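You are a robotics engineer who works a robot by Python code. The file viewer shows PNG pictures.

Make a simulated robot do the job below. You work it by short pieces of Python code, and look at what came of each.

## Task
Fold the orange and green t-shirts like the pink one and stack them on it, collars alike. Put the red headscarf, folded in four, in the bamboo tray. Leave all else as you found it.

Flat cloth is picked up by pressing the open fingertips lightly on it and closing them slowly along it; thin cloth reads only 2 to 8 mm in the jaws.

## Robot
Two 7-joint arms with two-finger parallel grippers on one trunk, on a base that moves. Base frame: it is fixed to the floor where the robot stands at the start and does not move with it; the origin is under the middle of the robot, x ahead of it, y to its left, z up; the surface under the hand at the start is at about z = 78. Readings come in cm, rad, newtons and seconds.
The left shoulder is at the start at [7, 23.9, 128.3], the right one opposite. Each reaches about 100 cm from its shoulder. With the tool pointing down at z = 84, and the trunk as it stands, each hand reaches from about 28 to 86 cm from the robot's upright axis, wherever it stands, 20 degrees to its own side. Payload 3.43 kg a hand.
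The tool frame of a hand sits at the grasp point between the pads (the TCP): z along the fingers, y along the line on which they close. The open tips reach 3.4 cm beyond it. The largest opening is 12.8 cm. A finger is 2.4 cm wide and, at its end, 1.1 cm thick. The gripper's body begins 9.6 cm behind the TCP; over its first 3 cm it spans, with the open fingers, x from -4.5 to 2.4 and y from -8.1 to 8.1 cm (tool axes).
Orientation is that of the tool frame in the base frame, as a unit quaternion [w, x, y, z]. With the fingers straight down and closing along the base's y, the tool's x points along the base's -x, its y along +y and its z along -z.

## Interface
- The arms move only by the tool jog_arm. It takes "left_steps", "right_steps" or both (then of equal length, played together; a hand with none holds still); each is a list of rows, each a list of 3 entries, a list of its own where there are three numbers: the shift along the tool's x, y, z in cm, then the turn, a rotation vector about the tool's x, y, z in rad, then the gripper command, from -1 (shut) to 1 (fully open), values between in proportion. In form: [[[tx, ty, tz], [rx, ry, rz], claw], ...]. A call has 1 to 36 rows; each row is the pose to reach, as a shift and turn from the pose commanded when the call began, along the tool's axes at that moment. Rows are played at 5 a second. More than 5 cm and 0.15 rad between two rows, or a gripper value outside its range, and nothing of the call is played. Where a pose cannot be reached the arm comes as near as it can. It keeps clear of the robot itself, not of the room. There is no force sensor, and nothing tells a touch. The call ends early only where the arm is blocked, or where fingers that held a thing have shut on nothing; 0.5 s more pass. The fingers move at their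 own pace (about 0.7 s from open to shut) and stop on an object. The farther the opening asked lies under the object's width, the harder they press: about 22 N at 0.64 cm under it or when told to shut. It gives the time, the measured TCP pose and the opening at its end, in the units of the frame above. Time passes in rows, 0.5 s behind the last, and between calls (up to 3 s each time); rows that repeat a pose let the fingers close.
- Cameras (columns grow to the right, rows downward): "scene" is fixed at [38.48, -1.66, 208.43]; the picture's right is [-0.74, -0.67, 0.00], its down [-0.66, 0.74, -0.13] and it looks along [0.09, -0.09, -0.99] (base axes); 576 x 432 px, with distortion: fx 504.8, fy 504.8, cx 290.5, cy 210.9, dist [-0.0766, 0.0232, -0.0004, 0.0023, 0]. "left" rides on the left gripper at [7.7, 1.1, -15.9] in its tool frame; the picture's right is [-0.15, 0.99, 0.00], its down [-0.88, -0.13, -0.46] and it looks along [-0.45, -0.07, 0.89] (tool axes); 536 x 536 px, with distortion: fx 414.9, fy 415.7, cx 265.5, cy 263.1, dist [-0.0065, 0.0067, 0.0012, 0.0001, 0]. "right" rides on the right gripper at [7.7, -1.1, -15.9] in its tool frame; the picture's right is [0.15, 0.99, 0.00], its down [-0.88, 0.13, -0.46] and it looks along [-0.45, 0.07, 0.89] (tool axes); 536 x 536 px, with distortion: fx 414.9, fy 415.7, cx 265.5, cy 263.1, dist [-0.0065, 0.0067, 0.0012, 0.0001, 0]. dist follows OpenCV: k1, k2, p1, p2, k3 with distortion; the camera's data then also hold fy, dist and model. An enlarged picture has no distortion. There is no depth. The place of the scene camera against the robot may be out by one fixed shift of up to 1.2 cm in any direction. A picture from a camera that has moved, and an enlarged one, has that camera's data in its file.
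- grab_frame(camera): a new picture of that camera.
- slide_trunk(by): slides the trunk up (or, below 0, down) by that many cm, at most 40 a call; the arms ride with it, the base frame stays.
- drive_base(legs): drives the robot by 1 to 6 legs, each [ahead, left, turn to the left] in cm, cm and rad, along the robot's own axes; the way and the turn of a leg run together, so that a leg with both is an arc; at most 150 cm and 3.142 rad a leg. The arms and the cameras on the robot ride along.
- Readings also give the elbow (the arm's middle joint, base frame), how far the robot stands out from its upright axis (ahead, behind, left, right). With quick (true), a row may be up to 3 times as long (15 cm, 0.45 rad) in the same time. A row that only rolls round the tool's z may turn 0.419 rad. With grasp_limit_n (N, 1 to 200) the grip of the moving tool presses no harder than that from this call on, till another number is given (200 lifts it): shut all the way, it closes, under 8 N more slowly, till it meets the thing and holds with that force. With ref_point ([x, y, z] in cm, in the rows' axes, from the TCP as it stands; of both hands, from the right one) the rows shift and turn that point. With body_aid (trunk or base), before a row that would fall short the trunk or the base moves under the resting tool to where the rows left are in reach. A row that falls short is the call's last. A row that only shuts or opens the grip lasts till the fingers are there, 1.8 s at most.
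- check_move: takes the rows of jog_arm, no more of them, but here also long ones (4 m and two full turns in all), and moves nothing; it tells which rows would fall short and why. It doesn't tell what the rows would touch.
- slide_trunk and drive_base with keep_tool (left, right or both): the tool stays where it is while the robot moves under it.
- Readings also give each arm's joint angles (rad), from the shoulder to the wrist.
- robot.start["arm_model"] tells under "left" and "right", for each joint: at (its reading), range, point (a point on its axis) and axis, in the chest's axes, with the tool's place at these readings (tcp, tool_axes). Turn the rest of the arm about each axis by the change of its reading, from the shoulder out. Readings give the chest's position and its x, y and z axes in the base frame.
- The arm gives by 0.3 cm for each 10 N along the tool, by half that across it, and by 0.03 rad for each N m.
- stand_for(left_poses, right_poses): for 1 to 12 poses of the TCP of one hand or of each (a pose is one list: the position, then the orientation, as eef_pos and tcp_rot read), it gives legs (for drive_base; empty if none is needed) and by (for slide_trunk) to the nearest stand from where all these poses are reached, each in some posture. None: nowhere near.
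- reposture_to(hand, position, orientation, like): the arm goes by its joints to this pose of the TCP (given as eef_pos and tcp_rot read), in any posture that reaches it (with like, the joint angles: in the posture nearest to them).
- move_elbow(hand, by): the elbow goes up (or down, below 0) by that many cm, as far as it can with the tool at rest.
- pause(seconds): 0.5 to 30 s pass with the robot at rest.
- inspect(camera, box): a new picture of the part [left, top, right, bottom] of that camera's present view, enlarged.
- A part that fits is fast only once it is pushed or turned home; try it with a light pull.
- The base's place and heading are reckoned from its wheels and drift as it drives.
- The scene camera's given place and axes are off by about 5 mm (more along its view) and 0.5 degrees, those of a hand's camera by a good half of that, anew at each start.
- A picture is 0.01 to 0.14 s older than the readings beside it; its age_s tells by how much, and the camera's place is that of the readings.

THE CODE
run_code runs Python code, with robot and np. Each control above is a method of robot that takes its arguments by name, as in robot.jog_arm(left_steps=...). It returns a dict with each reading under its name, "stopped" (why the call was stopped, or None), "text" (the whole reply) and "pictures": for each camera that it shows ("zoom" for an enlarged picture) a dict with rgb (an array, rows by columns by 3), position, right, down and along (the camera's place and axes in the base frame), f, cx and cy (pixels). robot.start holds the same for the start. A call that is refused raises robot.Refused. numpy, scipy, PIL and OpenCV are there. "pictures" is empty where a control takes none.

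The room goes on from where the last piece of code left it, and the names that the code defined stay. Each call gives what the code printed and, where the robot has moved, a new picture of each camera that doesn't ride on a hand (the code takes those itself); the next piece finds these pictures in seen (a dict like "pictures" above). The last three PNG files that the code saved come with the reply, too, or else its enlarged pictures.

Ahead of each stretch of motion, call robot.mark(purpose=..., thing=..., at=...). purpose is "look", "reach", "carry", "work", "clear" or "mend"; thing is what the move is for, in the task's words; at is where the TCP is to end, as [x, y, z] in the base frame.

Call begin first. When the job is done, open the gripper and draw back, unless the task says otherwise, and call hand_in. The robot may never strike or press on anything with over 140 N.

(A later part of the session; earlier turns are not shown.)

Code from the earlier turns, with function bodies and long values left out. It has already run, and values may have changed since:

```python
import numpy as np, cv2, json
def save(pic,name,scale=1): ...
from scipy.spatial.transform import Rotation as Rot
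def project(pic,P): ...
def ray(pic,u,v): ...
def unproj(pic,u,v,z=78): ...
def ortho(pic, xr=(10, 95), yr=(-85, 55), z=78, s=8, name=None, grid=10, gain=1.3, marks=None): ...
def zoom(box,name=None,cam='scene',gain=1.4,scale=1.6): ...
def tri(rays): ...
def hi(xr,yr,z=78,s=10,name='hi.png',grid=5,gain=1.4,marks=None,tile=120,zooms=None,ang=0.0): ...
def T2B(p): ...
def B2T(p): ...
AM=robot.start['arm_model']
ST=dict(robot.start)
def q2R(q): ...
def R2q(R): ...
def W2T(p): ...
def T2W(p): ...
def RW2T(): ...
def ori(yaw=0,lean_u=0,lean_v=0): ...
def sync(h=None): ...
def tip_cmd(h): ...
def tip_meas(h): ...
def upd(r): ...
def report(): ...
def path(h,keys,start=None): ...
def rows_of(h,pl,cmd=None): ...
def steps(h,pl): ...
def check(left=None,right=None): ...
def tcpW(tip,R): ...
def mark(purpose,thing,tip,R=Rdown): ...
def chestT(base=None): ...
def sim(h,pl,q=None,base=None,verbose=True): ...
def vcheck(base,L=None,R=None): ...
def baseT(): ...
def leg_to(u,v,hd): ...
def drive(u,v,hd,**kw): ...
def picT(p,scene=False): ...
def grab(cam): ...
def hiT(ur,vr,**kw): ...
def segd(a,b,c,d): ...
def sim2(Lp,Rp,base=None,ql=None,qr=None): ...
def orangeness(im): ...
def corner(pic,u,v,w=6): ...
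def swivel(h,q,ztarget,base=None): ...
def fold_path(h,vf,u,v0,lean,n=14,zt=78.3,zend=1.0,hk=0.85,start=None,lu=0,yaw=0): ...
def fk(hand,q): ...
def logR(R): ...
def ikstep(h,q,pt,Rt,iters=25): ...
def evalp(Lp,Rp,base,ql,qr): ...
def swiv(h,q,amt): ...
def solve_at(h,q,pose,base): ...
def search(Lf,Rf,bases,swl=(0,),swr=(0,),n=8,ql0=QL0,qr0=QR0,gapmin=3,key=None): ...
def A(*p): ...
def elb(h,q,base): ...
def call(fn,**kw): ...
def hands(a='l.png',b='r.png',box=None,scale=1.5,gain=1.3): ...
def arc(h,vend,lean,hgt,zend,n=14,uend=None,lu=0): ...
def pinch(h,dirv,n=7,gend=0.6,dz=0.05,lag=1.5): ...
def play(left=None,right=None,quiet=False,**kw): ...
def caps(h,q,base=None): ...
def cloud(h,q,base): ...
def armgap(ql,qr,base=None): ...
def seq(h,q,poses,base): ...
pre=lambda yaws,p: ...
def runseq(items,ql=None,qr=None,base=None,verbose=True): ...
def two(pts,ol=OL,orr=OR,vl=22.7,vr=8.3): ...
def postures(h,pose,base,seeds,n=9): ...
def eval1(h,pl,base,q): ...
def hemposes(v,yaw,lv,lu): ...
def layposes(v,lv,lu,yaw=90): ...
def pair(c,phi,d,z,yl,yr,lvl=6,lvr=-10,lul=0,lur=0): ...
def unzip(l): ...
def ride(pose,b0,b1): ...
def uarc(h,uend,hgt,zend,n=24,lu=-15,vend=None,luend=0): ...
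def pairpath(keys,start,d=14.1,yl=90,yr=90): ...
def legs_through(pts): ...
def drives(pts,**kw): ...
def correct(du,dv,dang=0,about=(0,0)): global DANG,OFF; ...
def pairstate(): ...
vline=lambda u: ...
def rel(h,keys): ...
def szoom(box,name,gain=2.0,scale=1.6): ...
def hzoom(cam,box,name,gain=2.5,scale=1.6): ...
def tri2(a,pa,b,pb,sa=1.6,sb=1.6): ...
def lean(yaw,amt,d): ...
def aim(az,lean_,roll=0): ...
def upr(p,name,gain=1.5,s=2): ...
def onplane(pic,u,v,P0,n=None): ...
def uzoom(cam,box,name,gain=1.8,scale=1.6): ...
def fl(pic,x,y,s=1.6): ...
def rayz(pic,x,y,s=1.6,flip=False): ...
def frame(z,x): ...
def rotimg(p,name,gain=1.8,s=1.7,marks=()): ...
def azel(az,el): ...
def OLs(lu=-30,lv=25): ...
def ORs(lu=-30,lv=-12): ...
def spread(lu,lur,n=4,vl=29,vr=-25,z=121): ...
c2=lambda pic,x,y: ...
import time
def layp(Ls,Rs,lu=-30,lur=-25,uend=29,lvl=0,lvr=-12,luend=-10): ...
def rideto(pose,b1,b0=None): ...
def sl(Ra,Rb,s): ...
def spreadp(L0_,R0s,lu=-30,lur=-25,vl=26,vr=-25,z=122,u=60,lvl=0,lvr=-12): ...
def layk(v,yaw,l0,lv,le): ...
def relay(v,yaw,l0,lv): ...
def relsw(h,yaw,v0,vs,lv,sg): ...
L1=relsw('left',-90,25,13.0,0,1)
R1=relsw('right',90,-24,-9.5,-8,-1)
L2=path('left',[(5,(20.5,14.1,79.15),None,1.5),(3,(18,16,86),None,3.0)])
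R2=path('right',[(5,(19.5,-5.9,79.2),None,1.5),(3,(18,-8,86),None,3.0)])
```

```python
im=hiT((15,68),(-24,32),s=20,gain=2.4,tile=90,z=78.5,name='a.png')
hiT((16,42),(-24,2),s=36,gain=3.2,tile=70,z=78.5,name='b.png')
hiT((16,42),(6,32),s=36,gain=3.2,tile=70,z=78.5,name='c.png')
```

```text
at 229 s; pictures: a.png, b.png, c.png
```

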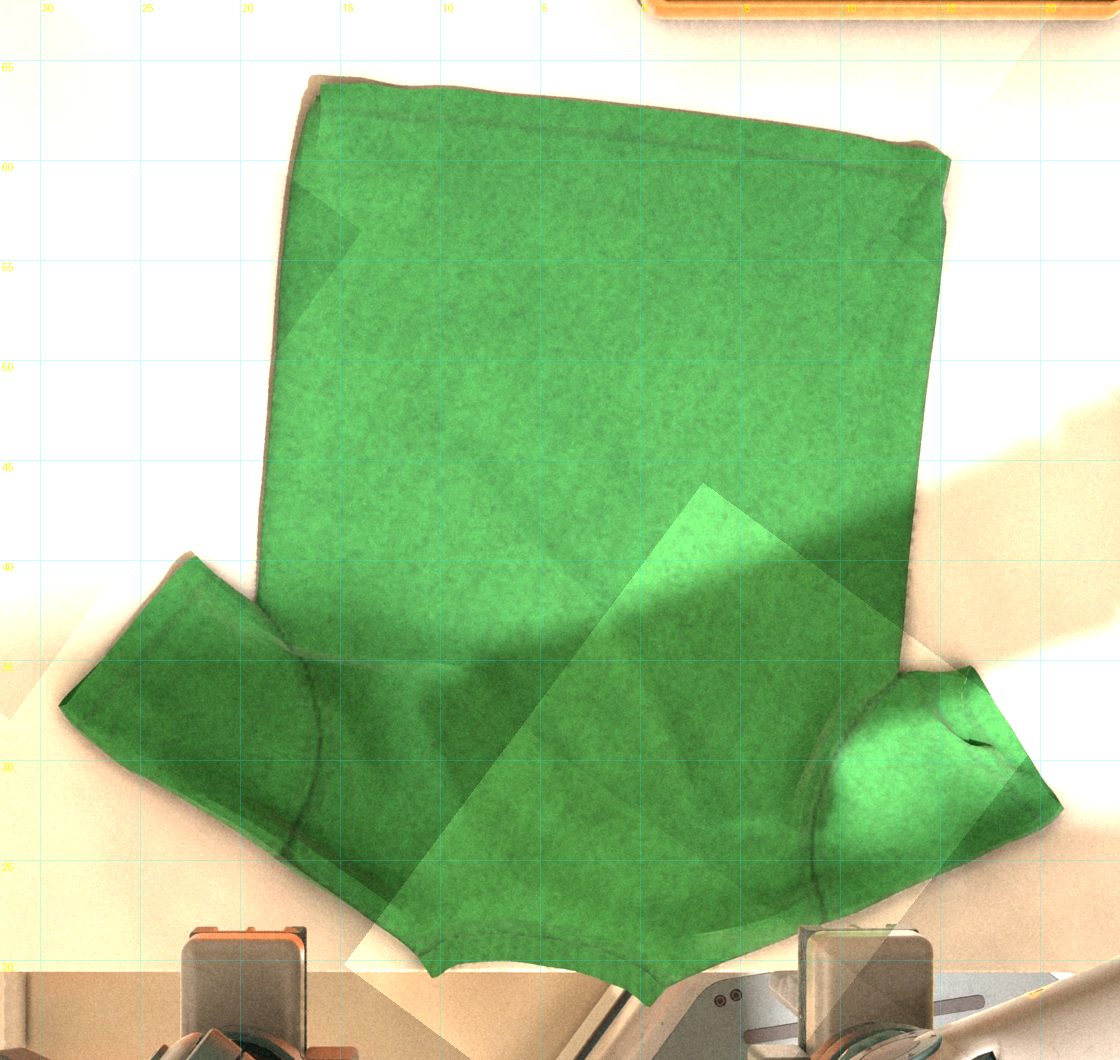

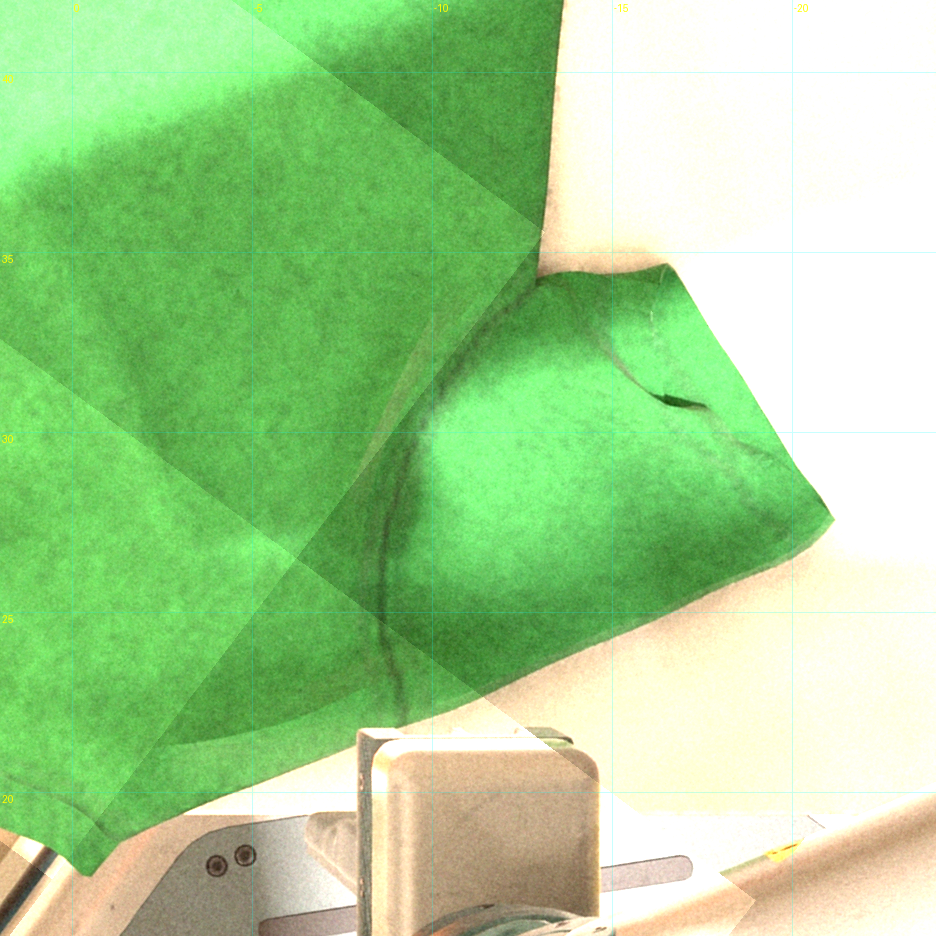

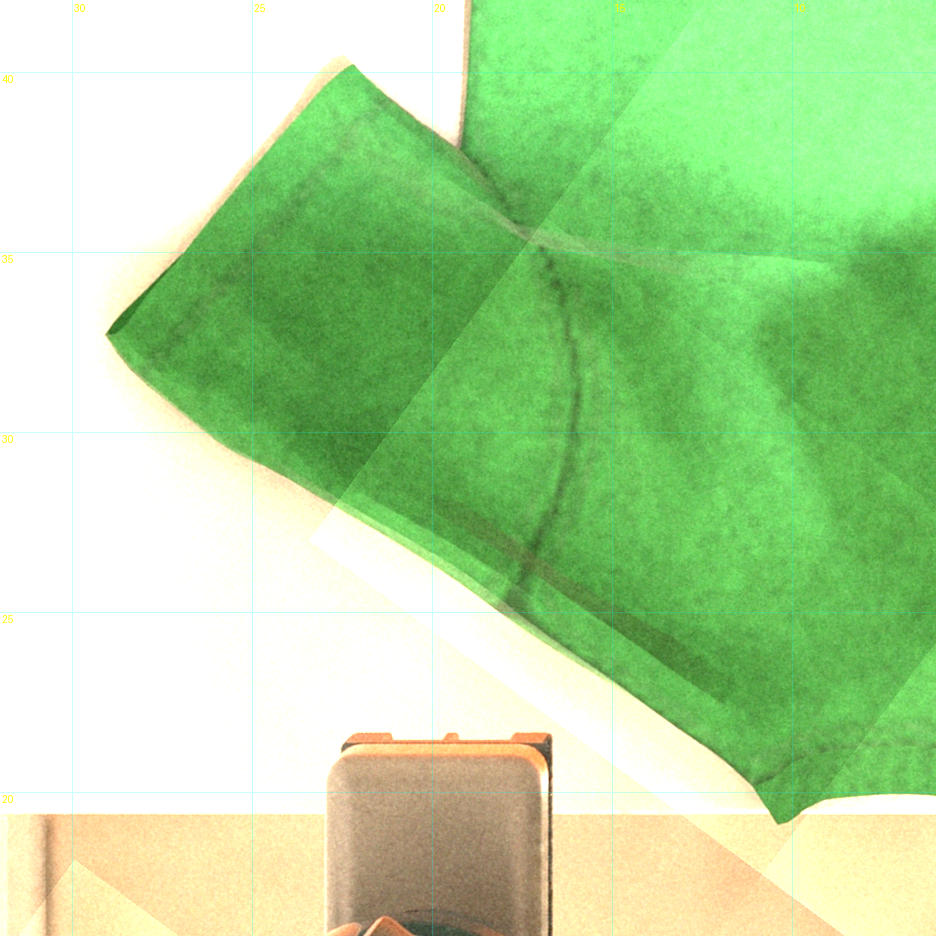

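```python
SO=A(18.4,4.9-0.7,0); SA=-6.0
def Sx(a,b,z): 
    c,s=np.cos(np.radians(SA)),np.sin(np.radians(SA)); return SO+A(a*c-b*s,a*s+b*c,z)
def toS(p):
    c,s=np.cos(np.radians(SA)),np.sin(np.radians(SA)); d=np.array(p[:2])-SO[:2]; return A(d[0]*c+d[1]*s,-d[0]*s+d[1]*c)
def So(yaw=0,la=0,lb=0): return Rot.from_euler('z',SA,degrees=True).as_matrix()@ori(yaw,la,lb)
def sarc(a,b0,b1,z0,z1,hgt,lb1,yaw=0,la=0,n=14,lb0=0,a1=None):
    out=[]; a1=a if a1 is None else a1
    for i in range(1,n+1):
        s=i/n; s=0.5*s+0.5*(3*s*s-2*s**3); an=np.pi*s; w=(1-np.cos(an))/2; w=0.75*w+0.25*s
        out.append((Sx(a+(a1-a)*w,b0+(b1-b0)*w,z0+hgt*np.sin(an)+(z1-z0)*s),So(yaw,la,lb0+(lb1-lb0)*s),0))
    return out
def plan(yl,yr,lal=0,lar=0):
    lp,rp=tip_cmd('left'),tip_cmd('right')
    L0_=path('left',[(12,Sx(12,22.7,84),So(yl,lal,0),3),(3,Sx(12,22.7,78),None,3)])
    R0s=path('right',[(12,Sx(42.2,13.9,84),So(yr,lar,0),3),(3,Sx(42.2,13.9,78),None,3)])
    L1=sarc(12,21.1,-1.7,78,80,9,-30,yl,lal,8);R1=sarc(42.2,12.4,7,78,79.6,3,-30,yr,lar,8)
    L2=path('left',[(3,Sx(12,-9,80),So(yl,lal,0),3),(5,Sx(12,-22,84),So(yl,lal,0),3),(2,Sx(12,-22,78),None,3)],start=L1[-1])
    R2=path('right',[(3,Sx(42.2,0,80),So(yr,lar,0),3),(5,Sx(42.2,-13.9,84),So(yr,lar,0),3),(2,Sx(42.2,-13.9,78),None,3)],start=R1[-1])
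    L3=sarc(12,-20.4,1,78,80.5,9,30,yl,lal,8);R3=sarc(42.2,-12.4,-7,78,79.6,3,30,yr,lar,8)
    L4=path('left',[(3,Sx(12,9,80),So(yl,lal,0),3)],start=L3[-1]);R4=path('right',[(3,Sx(42.2,0,80),So(yr,lar,0),3)],start=R3[-1])
    return (L0_,R0s),(L1+L2+L3+L4,R1+R2+R3+R4)
t0=time.time(); res=[]
for yl,yr in ((0,0),(0,180),(-180,0),(-180,180)):
    yl_=-179.9 if yl==-180 else yl; yr_=179.9 if yr==180 else yr
    (La_,Ra_),(Lb_,Rb_)=plan(yl_,yr_)
    for b in [(-2,-5,49),(0,-15,45),(4,-18,35),(0,-12,30),(-4,-12,45),(4,-12,50)]:
        m,ql,qr=runseq([('base',b+(145.2,)),('move',La_,Ra_),('move',Lb_,Rb_)],verbose=False)
        print(yl,yr,b,m,ql,qr)
print(time.time()-t0)
```

```text
0 0 (-2, -5, 49) {'ev': 37.7, 'err': 0.619, 'gap': 10.4, 'q4': 1.31} [ 0.72 -0.04 -1.69  1.5   0.73 -1.46  0.67] [ 1.02  1.03 -1.93  1.63  1.13 -0.79  1.8 ]
0 0 (0, -15, 45) {'ev': 32.9, 'err': 0.171, 'gap': 10.5, 'q4': 1.01} [ 0.61  0.19 -1.4   1.6   0.64 -1.54  0.45] [ 0.7   0.76 -1.28  1.49  0.98 -1.2   1.64]
0 0 (4, -18, 35) {'ev': 38.0, 'err': 0.003, 'gap': 10.5, 'q4': 0.78} [ 1.05  0.4  -2.05  1.81  0.87 -1.11  0.99] [ 0.67  0.46 -1.13  1.39  0.81 -1.4   1.53]
0 0 (0, -12, 30) {'ev': 37.1, 'err': 0.143, 'gap': 10.5, 'q4': 0.74} [ 0.48  0.37 -1.27  1.78  0.57 -1.58  0.62] [ 0.76  0.49 -1.26  1.33  0.92 -1.31  1.44]
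0 0 (-4, -12, 45) {'ev': 33.2, 'err': 0.459, 'gap': 10.5, 'q4': 0.96} [ 0.75  0.09 -1.58  1.48  0.76 -1.44  0.57] [ 1.01  0.82 -1.78  1.43  1.22 -0.93  1.65]
0 0 (4, -12, 50) {'ev': 33.2, 'err': 0.284, 'gap': 9.8, 'q4': 1.33} [ 0.57  0.16 -1.47  1.67  0.59 -1.58  0.47] [ 1.05  0.91 -1.97  1.7   1.03 -0.87  2.04]
0 180 (-2, -5, 49) {'ev': 37.7, 'err': 0.619, 'gap': 12.0, 'q4': 1.31} [ 0.72 -0.04 -1.69  1.5   0.73 -1.46  0.67] [ 1.22  0.97 -2.25  1.63  1.17 -0.65 -1.25]
0 180 (0, -15, 45) {'ev': 32.9, 'err': 0.171, 'gap': 13.1, 'q4': 1.01} [ 0.61  0.19 -1.4   1.6   0.64 -1.54  0.45] [ 1.23  0.7  -2.18  1.49  1.29 -0.75 -1.25]
0 180 (4, -18, 35) {'ev': 38.0, 'err': 0.003, 'gap': 13.1, 'q4': 0.78} [ 1.05  0.4  -2.05  1.81  0.87 -1.11  0.99] [ 1.09  0.48 -1.89  1.39  1.19 -0.99 -1.33]
0 180 (0, -12, 30) {'ev': 37.1, 'err': 0.143, 'gap': 13.1, 'q4': 0.74} [ 0.48  0.37 -1.27  1.78  0.57 -1.58  0.62] [ 1.16  0.47 -2.01  1.33  1.3  -0.9  -1.48]
0 180 (-4, -12, 45) {'ev': 33.2, 'err': 0.459, 'gap': 11.4, 'q4': 0.96} [ 0.75  0.09 -1.58  1.48  0.76 -1.44  0.57] [ 1.27  0.74 -2.25  1.43  1.4  -0.68 -1.4 ]
0 180 (4, -12, 50) {'ev': 33.2, 'err': 0.284, 'gap': 10.9, 'q4': 1.33} [ 0.57  0.16 -1.47  1.67  0.59 -1.58  0.47] [ 1.23  0.84 -2.26  1.7   1.07 -0.72 -0.98]
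-180 0 (-2, -5, 49) {'ev': 43.7, 'err': 0.607, 'gap': 7.6, 'q4': 1.31} [ 0.83 -0.06 -1.84  1.49  0.84 -1.36 -2.36] [ 1.02  1.03 -1.93  1.63  1.13 -0.79  1.8 ]
-180 0 (0, -15, 45) {'ev': 39.6, 'err': 0.263, 'gap': 7.6, 'q4': 1.01} [ 1.13  0.09 -2.14  1.6   1.04 -1.04 -2.24] [ 0.7   0.76 -1.28  1.49  0.98 -1.2   1.64]
-180 0 (4, -18, 35) {'ev': 39.9, 'err': 0.003, 'gap': 7.7, 'q4': 0.78} [ 1.03  0.41 -2.02  1.81  0.86 -1.13 -2.17] [ 0.67  0.46 -1.13  1.39  0.81 -1.4   1.53]
-180 0 (0, -12, 30) {'ev': 43.8, 'err': 0.148, 'gap': 7.6, 'q4': 0.74} [ 0.6   0.39 -1.43  1.78  0.65 -1.51 -2.41] [ 0.76  0.49 -1.26  1.33  0.92 -1.31  1.44]
-180 0 (-4, -12, 45) {'ev': 38.7, 'err': 0.403, 'gap': 7.6, 'q4': 0.96} [ 1.1  -0.01 -2.09  1.48  1.08 -1.07 -2.29] [ 1.01  0.82 -1.78  1.43  1.22 -0.93  1.65]
-180 0 (4, -12, 50) {'ev': 40.1, 'err': 0.287, 'gap': 7.6, 'q4': 1.33} [ 1.03  0.07 -2.07  1.67  0.93 -1.18 -2.24] [ 1.05  0.91 -1.97  1.7   1.03 -0.87  2.04]
-180 180 (-2, -5, 49) {'ev': 43.7, 'err': 0.607, 'gap': 10.3, 'q4': 1.31} [ 0.83 -0.06 -1.84  1.49  0.84 -1.36 -2.36] [ 1.22  0.97 -2.25  1.63  1.17 -0.65 -1.25]
-180 180 (0, -15, 45) {'ev': 39.6, 'err': 0.263, 'gap': 10.7, 'q4': 1.01} [ 1.13  0.09 -2.14  1.6   1.04 -1.04 -2.24] [ 1.23  0.7  -2.18  1.49  1.29 -0.75 -1.25]
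-180 180 (4, -18, 35) {'ev': 39.9, 'err': 0.003, 'gap': 10.7, 'q4': 0.78} [ 1.03  0.41 -2.02  1.81  0.86 -1.13 -2.17] [ 1.09  0.48 -1.89  1.39  1.19 -0.99 -1.33]
-180 180 (0, -12, 30) {'ev': 43.8, 'err': 0.148, 'gap': 10.7, 'q4': 0.74} [ 0.6   0.39 -1.43  1.78  0.65 -1.51 -2.41] [ 1.16  0.47 -2.01  1.33  1.3  -0.9  -1.48]
-180 180 (-4, -12, 45) {'ev': 38.7, 'err': 0.403, 'gap': 10.5, 'q4': 0.96} [ 1.1  -0.01 -2.09  1.48  1.08 -1.07 -2.29] [ 1.27  0.74 -2.25  1.43  1.4  -0.68 -1.4 ]
-180 180 (4, -12, 50) {'ev': 40.1, 'err': 0.287, 'gap': 9.5, 'q4': 1.33} [ 1.03  0.07 -2.07  1.67  0.93 -1.18 -2.24] [ 1.23  0.84 -2.26  1.7   1.07 -0.72 -0.98]
1.6965973377227783
at 229 s; pictures: none, as the robot has not moved
```

```python
def unride(pose,b1):
    b0=baseT(); Rz=Rot.from_euler('z',b0[2]-b1[2],degrees=True).as_matrix()
    return (Rz@(pose[0]-A(b1[0],b1[1],0))+A(b0[0],b0[1],0),Rz@pose[1],pose[2])
def trial(b,yl,yr,lal=0,lar=0,verbose=False):
    pl_=(Sx(12,22.7,90),So(yl,lal,0),3.2);pr_=(Sx(42.2,13.9,90),So(yr,lar,0),3.0)
    ul,ur=unride(pl_,b),unride(pr_,b)
    La=path('left',[(14,)+ul]);Ra=path('right',[(14,)+ur])
    m0,ql,qr=evalp(La,Ra,baseT()+(145.2,),ST['left_joint angles'],ST['right_joint angles'])
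    (La_,Ra_),(Lb_,Rb_)=plan(yl,yr,lal,lar)
    m1,ql2,qr2=evalp(La_[-4:]+Lb_,Ra_[-4:]+Rb_,b+(145.2,),ql,qr)
    return m0,m1,ql2,qr2,La,Ra
for yr in (0,179.9):
  for b in [(2,-15,38),(0,-12,40),(2,-10,45),(-2,-5,49),(0,-14,45),(3,-17,40),(-3,-10,42)]:
    m0,m1,ql,qr,_,_=trial(b,0,yr); print(yr,b,m0,m1,ql,qr)
```

```text
0 (2, -15, 38) {'ev': 33.3, 'err': 0.003, 'gap': 13.0, 'q4': 1.28} {'ev': 35.3, 'err': 0.072, 'gap': 15.1, 'q4': 0.93} [ 0.68  0.35 -1.53  1.74  0.7  -1.46  0.66] [ 0.63  0.58 -1.09  1.45  0.84 -1.37  1.52]
0 (0, -12, 40) {'ev': 33.1, 'err': 0.002, 'gap': 13.1, 'q4': 1.35} {'ev': 35.7, 'err': 0.266, 'gap': 15.1, 'q4': 1.01} [ 0.68  0.24 -1.53  1.67  0.69 -1.49  0.65] [ 0.54  0.65 -0.97  1.48  0.83 -1.37  1.46]
0 (2, -10, 45) {'ev': 33.0, 'err': 0.003, 'gap': 13.5, 'q4': 1.54} {'ev': 36.4, 'err': 0.298, 'gap': 15.1, 'q4': 1.24} [ 0.52  0.16 -1.39  1.67  0.54 -1.61  0.49] [ 0.42  0.79 -0.93  1.63  0.83 -1.33  1.56]
0 (-2, -5, 49) {'ev': 32.6, 'err': 0.0, 'gap': 13.8, 'q4': 1.6} {'ev': 36.6, 'err': 0.633, 'gap': 15.1, 'q4': 1.31} [ 0.66 -0.03 -1.61  1.49  0.67 -1.51  0.62] [ 0.34  0.98 -0.91  1.63  0.94 -1.19  1.52]
0 (0, -14, 45) {'ev': 33.0, 'err': 0.003, 'gap': 13.5, 'q4': 1.38} {'ev': 31.7, 'err': 0.256, 'gap': 15.1, 'q4': 1.05} [ 0.58  0.18 -1.38  1.6   0.61 -1.56  0.44] [ 0.5   0.71 -0.94  1.51  0.85 -1.35  1.51]
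0 (3, -17, 40) {'ev': 33.3, 'err': 0.003, 'gap': 13.1, 'q4': 1.28} {'ev': 34.6, 'err': 0.003, 'gap': 15.1, 'q4': 0.93} [ 0.84  0.36 -1.73  1.74  0.8  -1.33  0.74] [ 0.62  0.58 -1.08  1.46  0.83 -1.38  1.56]
0 (-3, -10, 42) {'ev': 32.9, 'err': 0.003, 'gap': 13.3, 'q4': 1.35} {'ev': 34.8, 'err': 0.416, 'gap': 15.1, 'q4': 1.01} [ 0.73  0.13 -1.59  1.55  0.74 -1.45  0.65] [ 0.53  0.73 -0.96  1.45  0.88 -1.32  1.41]
179.9 (2, -15, 38) {'ev': 33.3, 'err': 0.003, 'gap': 15.1, 'q4': 1.28} {'ev': 35.3, 'err': 0.072, 'gap': 20.2, 'q4': 0.92} [ 0.68  0.35 -1.53  1.74  0.7  -1.46  0.66] [ 1.06  0.61 -1.85  1.45  1.16 -0.98 -1.35]
179.9 (0, -12, 40) {'ev': 33.1, 'err': 0.002, 'gap': 15.2, 'q4': 1.35} {'ev': 35.7, 'err': 0.266, 'gap': 20.2, 'q4': 1.01} [ 0.68  0.24 -1.53  1.67  0.69 -1.49  0.65] [ 1.05  0.72 -1.85  1.48  1.17 -0.95 -1.39]
179.9 (2, -10, 45) {'ev': 33.0, 'err': 0.003, 'gap': 15.3, 'q4': 1.54} {'ev': 36.4, 'err': 0.298, 'gap': 20.2, 'q4': 1.25} [ 0.52  0.16 -1.39  1.67  0.54 -1.61  0.49] [ 1.05  0.86 -1.93  1.63  1.09 -0.89 -1.24]
179.9 (-2, -5, 49) {'ev': 32.6, 'err': 0.0, 'gap': 15.4, 'q4': 1.6} {'ev': 36.6, 'err': 0.633, 'gap': 20.2, 'q4': 1.31} [ 0.66 -0.03 -1.61  1.49  0.67 -1.51  0.62] [ 1.05  1.03 -1.98  1.63  1.13 -0.77 -1.33]
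179.9 (0, -14, 45) {'ev': 33.0, 'err': 0.003, 'gap': 15.3, 'q4': 1.38} {'ev': 31.7, 'err': 0.256, 'gap': 20.2, 'q4': 1.05} [ 0.58  0.18 -1.38  1.6   0.61 -1.56  0.44] [ 1.05  0.78 -1.87  1.51  1.17 -0.92 -1.33]
179.9 (3, -17, 40) {'ev': 33.3, 'err': 0.003, 'gap': 15.2, 'q4': 1.28} {'ev': 34.6, 'err': 0.003, 'gap': 20.2, 'q4': 0.93} [ 0.84  0.36 -1.73  1.74  0.8  -1.33  0.74] [ 1.07  0.61 -1.86  1.46  1.16 -0.98 -1.3 ]
179.9 (-3, -10, 42) {'ev': 32.9, 'err': 0.003, 'gap': 15.2, 'q4': 1.35} {'ev': 34.8, 'err': 0.416, 'gap': 20.2, 'q4': 1.01} [ 0.73  0.13 -1.59  1.55  0.74 -1.45  0.65] [ 1.03  0.8  -1.82  1.45  1.2  -0.92 -1.48]
at 229 s; pictures: none, as the robot has not moved
```

```python
for b in [(3,-17,40),(3,-19,40),(3,-18,42),(3,-16,38)]:
    m0,m1,ql,qr,La,Ra=trial(b,0,0)
    _,q1,q2=evalp(La,Ra,baseT()+(145.2,),ST['left_joint angles'],ST['right_joint angles'])
    (La_,Ra_),(Lb_,Rb_)=plan(0,0)
    E,err,q4,qs=eval1('left',La_[-4:]+Lb_,b+(145.2,),q1); qs=np.array(qs)
    E2,err2,q42,qs2=eval1('right',Ra_[-4:]+Rb_,b+(145.2,),q2); qs2=np.array(qs2)
    print(b,m1,err,err2);print(qs.min(0),qs.max(0));print(qs2.min(0),qs2.max(0))
print(np.array(AM['left']['range']).T,np.array(AM['right']['range']).T)
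```

```text
(3, -17, 40) {'ev': 34.6, 'err': 0.003, 'gap': 15.1, 'q4': 0.93} 0.002812992731938233 0.0024442479680141472
[ 0.48 -0.16 -2.18  1.52  0.5  -1.75  0.07] [ 0.97  0.43 -0.99  1.95  1.29 -1.08  1.33]
[ 0.36  0.22 -1.22  0.93  0.76 -1.76  1.39] [ 0.78  0.87 -0.86  1.83  0.87 -0.85  1.58]
(3, -19, 40) {'ev': 34.7, 'err': 0.003, 'gap': 15.1, 'q4': 0.83} 0.0028068582842493734 0.002666601241647919
[ 0.47 -0.15 -2.14  1.49  0.5  -1.76  0.02] [ 0.95  0.43 -0.94  1.96  1.39 -0.98  1.29]
[ 0.39  0.16 -1.22  0.83  0.76 -1.76  1.37] [ 0.8   0.83 -0.87  1.81  0.86 -0.86  1.59]
(3, -18, 42) {'ev': 33.1, 'err': 0.003, 'gap': 15.1, 'q4': 0.93} 0.0028289046729545113 0.0024333706783301184
[ 0.5  -0.15 -2.16  1.48  0.5  -1.76  0.03] [ 0.93  0.4  -0.99  1.93  1.29 -1.13  1.28]
[ 0.34  0.24 -1.21  0.93  0.77 -1.76  1.41] [ 0.77  0.89 -0.85  1.84  0.88 -0.84  1.61]
(3, -16, 38) {'ev': 35.6, 'err': 0.003, 'gap': 15.1, 'q4': 0.92} 0.002820833851028486 0.002515859689843417
[ 0.46 -0.16 -2.19  1.56  0.5  -1.75  0.12] [ 0.98  0.46 -0.99  1.96  1.26 -1.08  1.37]
[ 0.37  0.19 -1.23  0.92  0.76 -1.77  1.37] [ 0.78  0.85 -0.87  1.82  0.86 -0.86  1.55]
[[-0.91 -0.16 -2.33  0.27 -2.62 -1.77 -2.76]
 [ 2.73  2.33  2.33  2.27  2.62  1.77  2.76]] [[-0.91 -0.16 -2.33  0.27 -2.62 -1.77 -2.76]
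 [ 2.73  2.33  2.33  2.27  2.62  1.77  2.76]]
at 229 s; pictures: none, as the robot has not moved
```

```python
b=(3,-18.5,38)
m0,m1,ql,qr,La,Ra=trial(b,0,0); print(m0,m1)
ul,ur=La[-1],Ra[-1]; print(ul[0],ur[0])
pl_,pr_=tip_cmd('left'),tip_cmd('right')
La=path('left',[(5,pl_[0]*0.65+ul[0]*0.35+A(0,0,4),sl(pl_[1],ul[1],5/16),3.2),(11,)+ul])
Ra=path('right',[(5,A(30,-11,95),sl(pr_[1],ur[1],5/16),3.0),(6,A(47,-20,96),sl(pr_[1],ur[1],11/16),3.0),(5,)+ur])
print(steps('left',La),steps('right',Ra),runseq([('move',La,Ra)])[0])
if steps('right',Ra)[1]<0.149 and steps('right',Ra)[0]<4.9:
    mark('reach','green t-shirt',Sx(12,22.7,90),So(0))
    play(La,Ra); drive(*b)
    Lc,Rc=hands()
```

```text
{'ev': 33.4, 'err': 0.002, 'gap': 13.0, 'q4': 1.19} {'ev': 35.8, 'err': 0.003, 'gap': 15.1, 'q4': 0.8}
[35.9   1.39 90.  ] [ 55.57 -23.16  90.  ]
move {'ev': 33.8, 'err': 0.003, 'gap': 10.8, 'q4': 1.19} L [ 10.3  23.1 112.9] [ 0.54  0.49 -0.9   1.81  0.73 -1.76  0.16] R [ 32.4 -47.7 118.8] [ 0.85  0.25 -1.    1.19  0.8  -1.58  1.5 ]
(2.25, 0.06) (3.56, 0.136) {'ev': 33.8, 'err': 0.003, 'gap': 10.8, 'q4': 1.19}
t 233.9 stopped None base [-15.12, -18.62, -0.049] chest z 145.19
left tip [35.94  1.41 90.02] err [0.03 0.02 0.02] rot err 0.005 open 3.02 elbow [  9.1  21.4 110.7] q [0.466, 0.438, -0.791, 1.85, 0.651, -1.843, 0.098]
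right tip [ 55.73 -23.05  89.84] err [ 0.16  0.1  -0.16] rot err 0.003 open 3.02 elbow [ 32.7 -48.4 118.2] q [0.833, 0.265, -0.997, 1.248, 0.798, -1.6, 1.518]
t 236.4 stopped None base [0.82, -17.11, 0.454] chest z 145.19
left tip [33.64 25.35 90.05] err [0. 0. 0.] rot err 0.0 open 3.02 elbow [  0.6  30.1 110.7] q [0.466, 0.438, -0.791, 1.85, 0.651, -1.843, 0.098]
right tip [62.74 13.38 89.91] err [0. 0. 0.] rot err 0.0 open 3.02 elbow [ 54.7 -19.8 118.3] q [0.834, 0.265, -0.997, 1.248, 0.798, -1.602, 1.52]
baseT [  3.9 -17.9  37.8]
at 236 s; pictures: scene, hands.png
```

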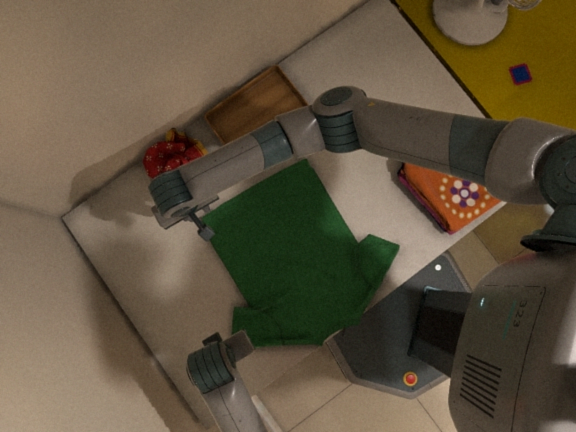

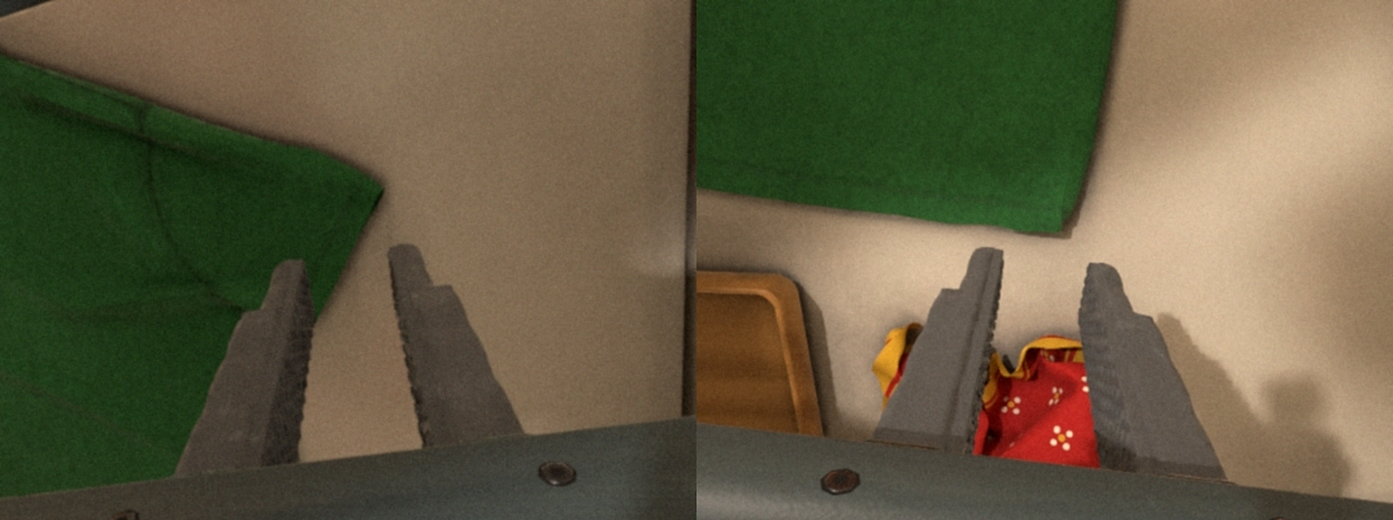

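```python
a=ortho(Lc,(18,44),(8,34),z=78.5,s=24,name='a.png',grid=2,gain=1.8)
b_=ortho(Rc,(50,76),(-4,24),z=78.5,s=24,name='b.png',grid=2,gain=1.5)
print(unproj(Lc,383/1.3,190/1.3,78.7),unproj(Rc,(1062-696.8)/1.3,232/1.3,78.9),unproj(Lc,145/1.3,102/1.3,78.6))
```

```text
[32.62 27.86 78.7 ] [63.3  14.48 78.9 ] [24.98 16.84 78.6 ]
at 236 s; pictures: a.png, b.png
```

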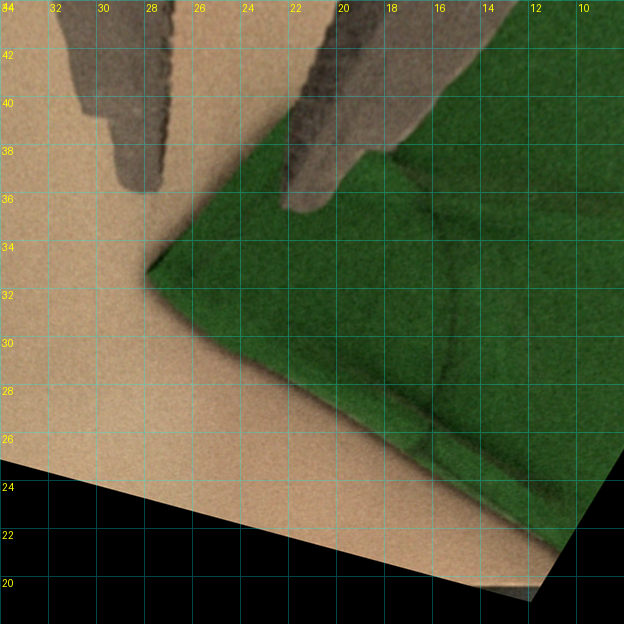

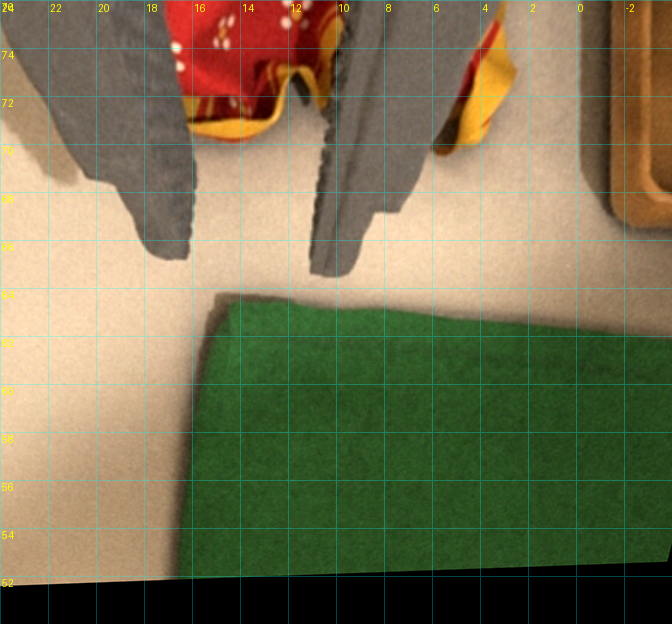

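```python
correct(0.2,1.1,0.6,about=(45,15)); SO=A(18.4,4.8,0)
Lc,Rc=grab('left'),grab('right')
tipL=unproj(Lc,383/1.3,190/1.3,78.7); hemL=unproj(Rc,(1062-696.8)/1.3,232/1.3,78.9)
print(tipL,toS(tipL),hemL,toS(hemL),toS(unproj(Rc,(1108-696.8)/1.3,90/1.3,78.5)),baseT())
aL,bL=toS(tipL); aR,bR=toS(hemL)
gl=Sx(aL+0.3,bL-1.3-1.6,0); gr=Sx(aR-1.7,bR+0.2-0.6-1.5,0)
Lp=path('left',[(4,gl+A(0,0,81.5),So(0),3.2),(4,gl+A(0,0,77.9),None,3.2)])
Rp=path('right',[(4,gr+A(0,0,81.5),So(0),3.0),(4,gr+A(0,0,78.05),None,3.0)])
mark('reach','green t-shirt',gl+A(0,0,77.9),So(0))
play(Lp,Rp); Lc,Rc=hands(gain=1.6)
```

```text
[32.69 28.83 78.7 ] [11.7  25.39] [63.51 15.77 78.9 ] [43.71 15.62] [36.08 16.76] (np.float64(4.402107718952186), np.float64(-17.26576242091772), np.float64(38.36228389893938))
t 238.4 stopped None base [0.81, -17.11, 0.454] chest z 145.23
left tip [32.7  25.92 78.21] err [0.02 0.02 0.31] rot err 0.003 open 3.02 elbow [ -1.1  27.8 108.6] q [0.375, 0.408, -0.852, 1.6, 0.543, -1.559, 0.009]
right tip [61.61 14.09 78.28] err [-0.01  0.03  0.23] rot err 0.005 open 3.02 elbow [ 51.1 -16.8 115. ] q [0.744, 0.171, -1.016, 0.958, 0.714, -1.356, 1.421]
at 238 s; pictures: scene, hands.png
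```

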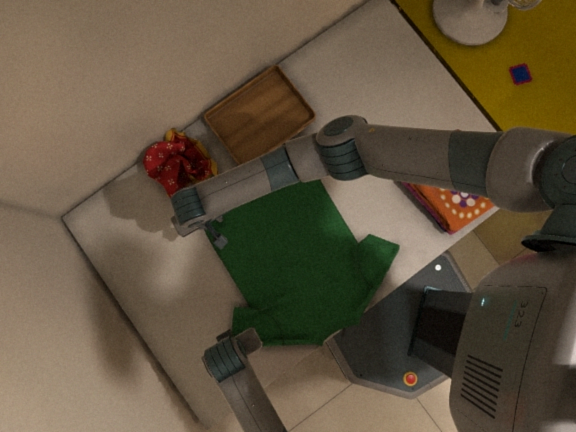

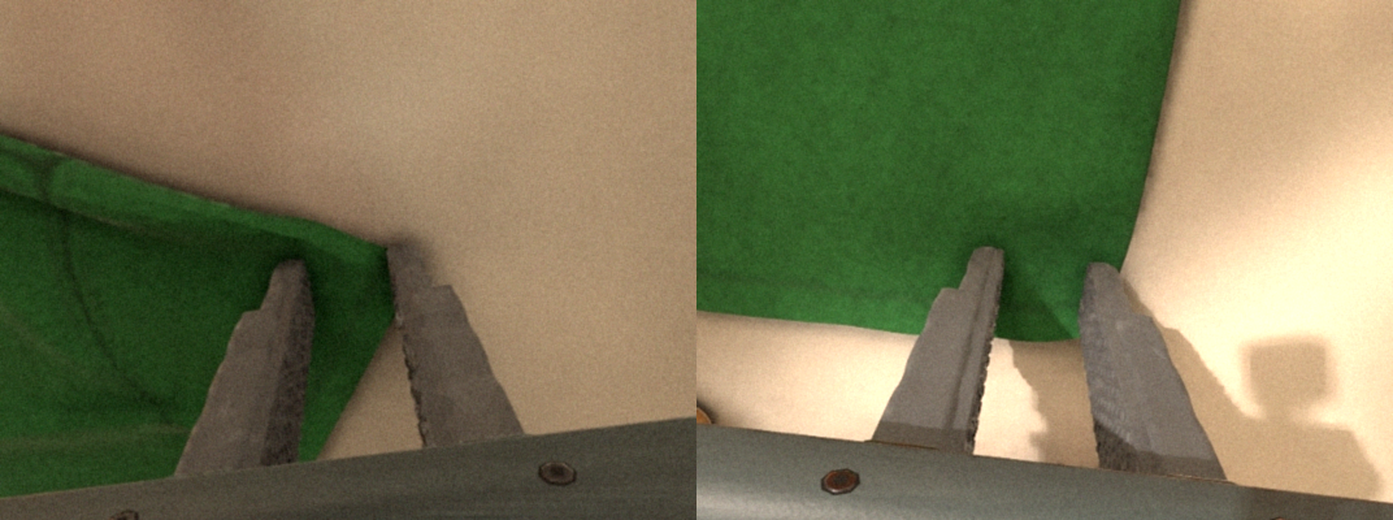

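```python
bdir=A(np.sin(np.radians(-SA)),np.cos(np.radians(SA)))
mark('work','green t-shirt',Sx(12,-2,80),So(0,0,-30))
play(pinch('left',-bdir,n=6),pinch('right',-bdir,n=6))
if 0.2<ST['left_opening' if 'left_opening' in ST else [k for k in ST if k.startswith('left') and ('open' in k or 'grip' in k)][0]]<1.0:
    pL,pR=toS(tip_cmd('left')[0]),toS(tip_cmd('right')[0]); print(pL,pR)
    L1=sarc(pL[0],pL[1],-2.0,77.95,80.2,8.5,-30,n=15);R1=sarc(pR[0],pR[1],6.3,78.1,79.8,3.0,-30,n=15)
    print(runseq([('move',L1,R1)])[0])
    play(L1,R1)
hiT((15,70),(-26,32),s=16,gain=1.8,z=78.7); Lc,Rc=hands(gain=1.6)
```

```text
t 241.1 stopped None base [0.81, -17.11, 0.454] chest z 145.2
left tip [32.68 24.62 78.22] err [0.13 0.   0.27] rot err 0.006 open 0.22 elbow [ -1.3  27.3 108.2] q [0.36, 0.403, -0.859, 1.627, 0.529, -1.562, 0.028]
right tip [61.49 13.   78.31] err [0.   0.14 0.21] rot err 0.003 open 0.46 elbow [ 51.3 -18.3 114.5] q [0.724, 0.202, -1.012, 1.016, 0.714, -1.368, 1.428]
[12.   21.19] [42.01 12.52]
move {'ev': 33.2, 'err': 0.002, 'gap': 14.9, 'q4': 1.02} L [ 23.4  19.  116.4] [ 0.86 -0.11 -2.19  1.67  0.67 -1.76  1.38] R [ 49.8 -38.1 111.3] [ 0.38  0.56 -0.85  1.52  0.75 -0.89  1.4 ]
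{'ev': 33.2, 'err': 0.002, 'gap': 14.9, 'q4': 1.02}
t 245.5 stopped None base [0.81, -17.11, 0.454] chest z 145.17
left tip [30.19  1.49 80.16] err [ 0.06 -0.07 -0.04] rot err 0.004 open 0.22 elbow [ 11.1  16.9 107. ] q [0.487, 0.045, -1.726, 1.684, 0.159, -1.981, 0.909]
right tip [60.84  6.68 79.78] err [ 0.    0.   -0.02] rot err 0.002 open 0.43 elbow [ 50.2 -38.5 111.4] q [0.387, 0.571, -0.871, 1.539, 0.738, -0.885, 1.431]
at 245 s; pictures: scene, hi.png, hands.png
```

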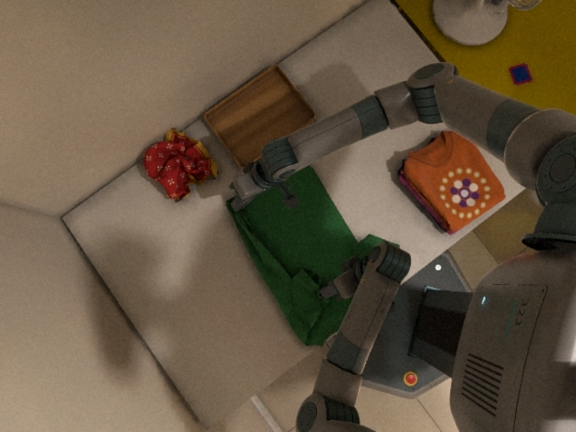

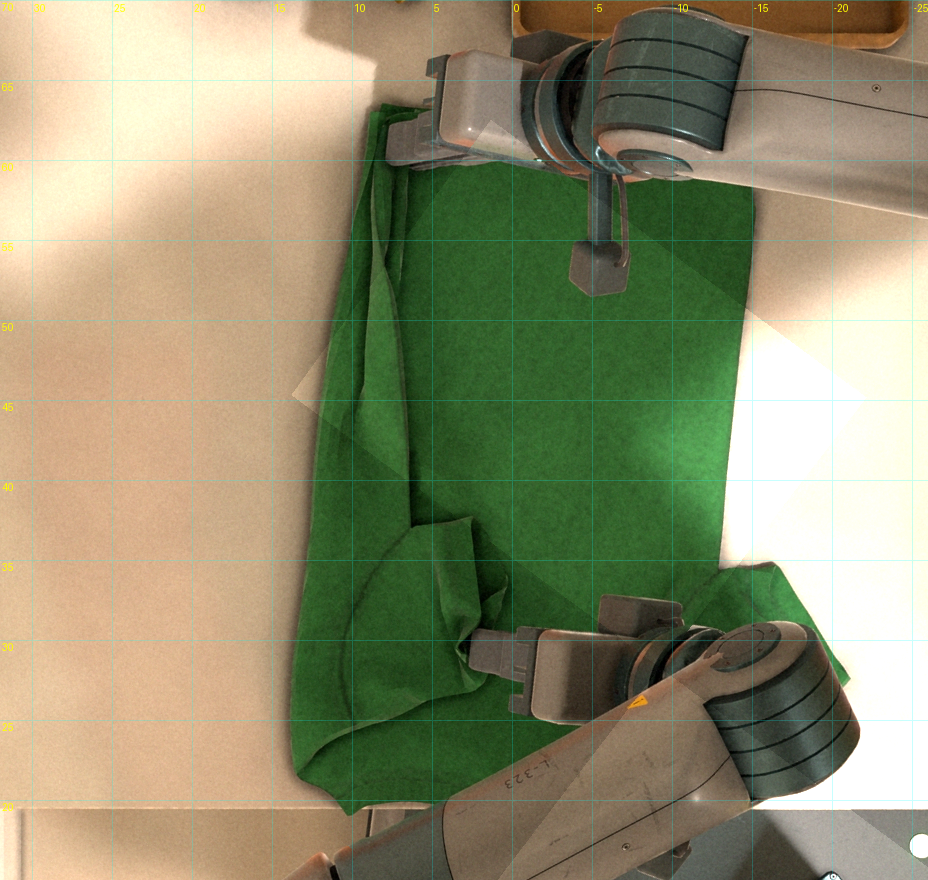

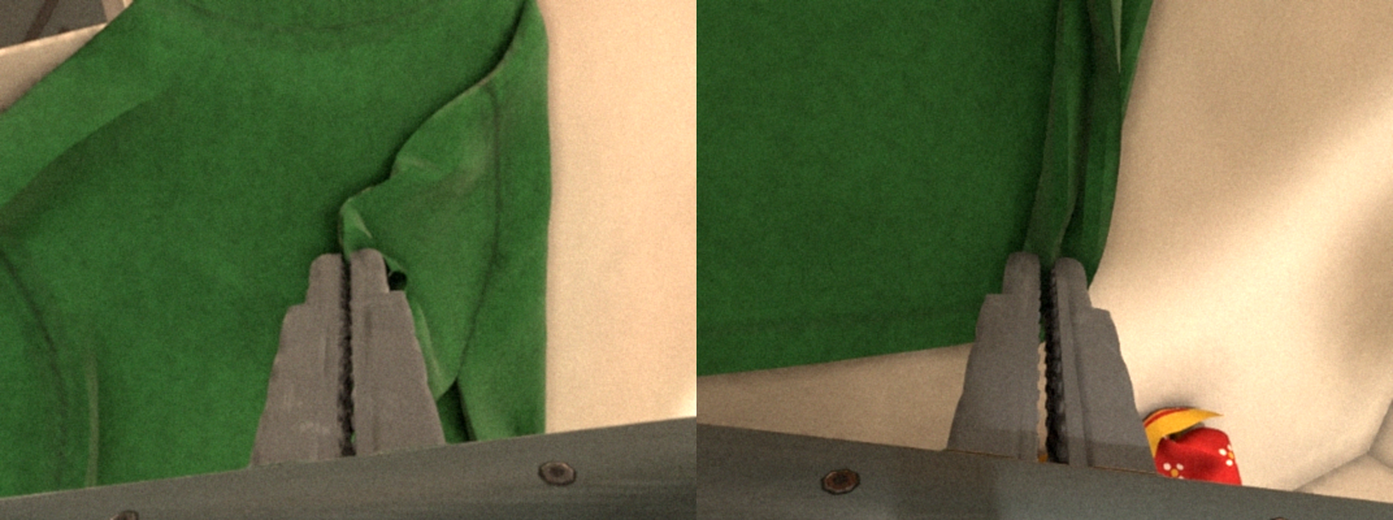

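```python
hiT((18,44),(-6,18),s=38,gain=3.0,tile=70,z=79.3,name='a.png')
hiT((42,66),(-2,16),s=38,gain=3.0,tile=70,z=79.3,name='b.png')
Z=hzoom('left',[200,60,460,330],'c.png',gain=2.2)
```

```text
at 245 s; pictures: a.png, b.png, c.png
```

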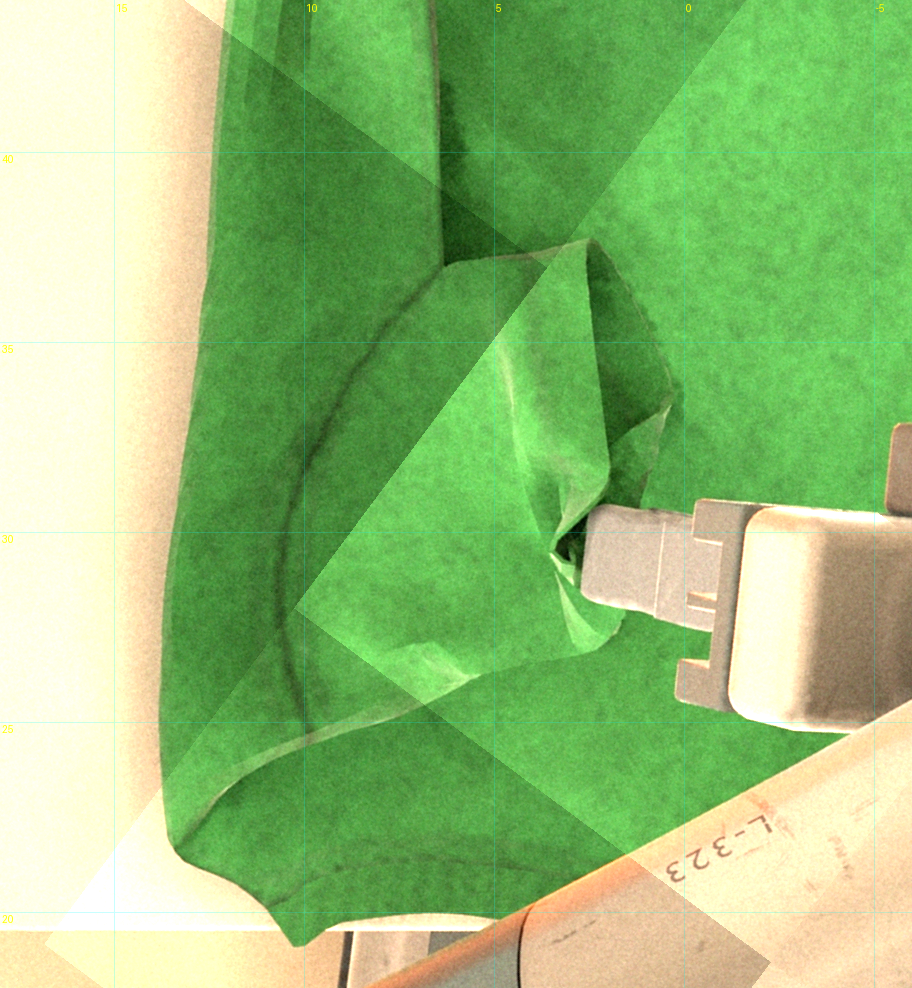

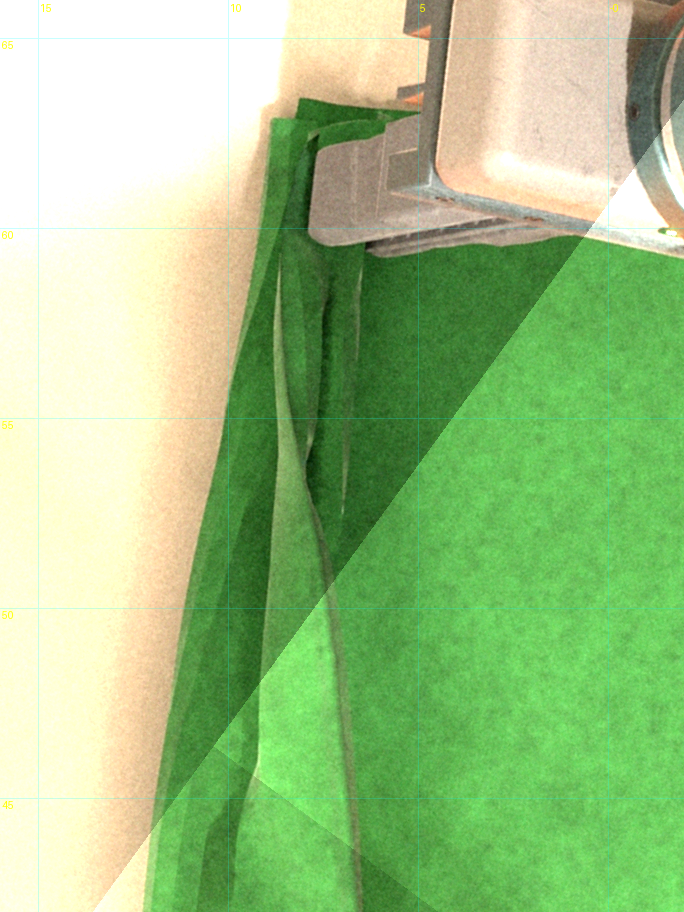

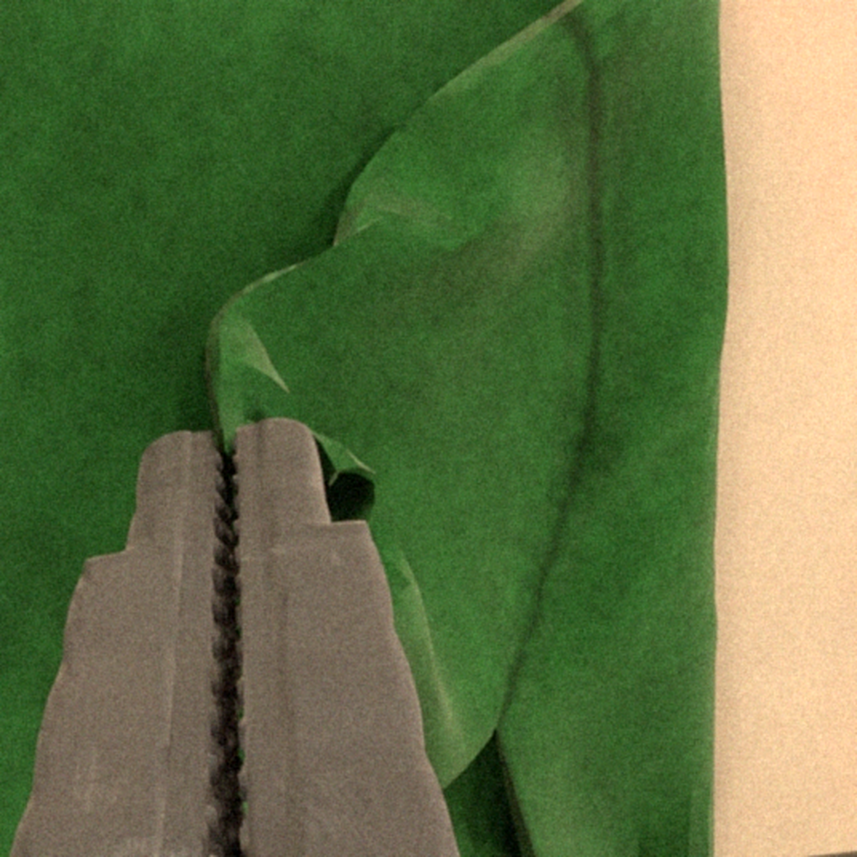

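```python
aL=12.0;aR=42.0
L2=path('left',[(2,Sx(aL,-3.6,80.3),So(0,0,-25),0),(4,Sx(aL,-3.4,80.2),So(0,0,0),4.2),(2,Sx(aL,-4.2,79.45),None,4.2),(7,Sx(aL,-11.8,79.3),None,3.4),(3,Sx(aL,-15,84),None,3.4)])
R2=path('right',[(2,Sx(aR,6.7,79.9),So(0,0,-25),0),(4,Sx(aR,6.7,79.9),So(0,0,0),4.0),(2,Sx(aR,6.2,79.3),None,4.0),(7,Sx(aR,-1.5,79.15),None,3.4),(3,Sx(aR,-6,84),None,3.0)])
print(steps('left',L2),runseq([('move',L2,R2)])[0])
mark('work','green t-shirt',Sx(aL,-15,84),So(0))
play(L2,R2)
hiT((15,70),(-26,22),s=18,gain=2.0,z=78.7); Lc,Rc=hands(gain=1.6)
```

```text
move {'ev': 29.7, 'err': 0.003, 'gap': 15.7, 'q4': 1.26} L [ 21.1  21.3 115.3] [ 0.82 -0.03 -1.97  1.87  0.76 -1.51  1.3 ] R [ 54.3 -38.7 115.3] [ 0.52  0.65 -0.96  1.7   0.79 -1.51  1.59]
(2.38, 0.109) {'ev': 29.7, 'err': 0.003, 'gap': 15.7, 'q4': 1.26}
t 250.1 stopped None base [0.81, -17.11, 0.454] chest z 145.21
left tip [ 28.85 -11.4   83.98] err [ 0.08 -0.03 -0.02] rot err 0.004 open 3.35 elbow [  9.2  15.7 106. ] q [0.415, 0.052, -1.553, 1.878, 0.428, -1.812, 0.892]
right tip [59.45 -5.56 83.95] err [-0.09 -0.   -0.05] rot err 0.006 open 2.97 elbow [ 54.3 -38.8 115.1] q [0.515, 0.653, -0.963, 1.719, 0.785, -1.524, 1.599]
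at 250 s; pictures: scene, hi.png, hands.png
```

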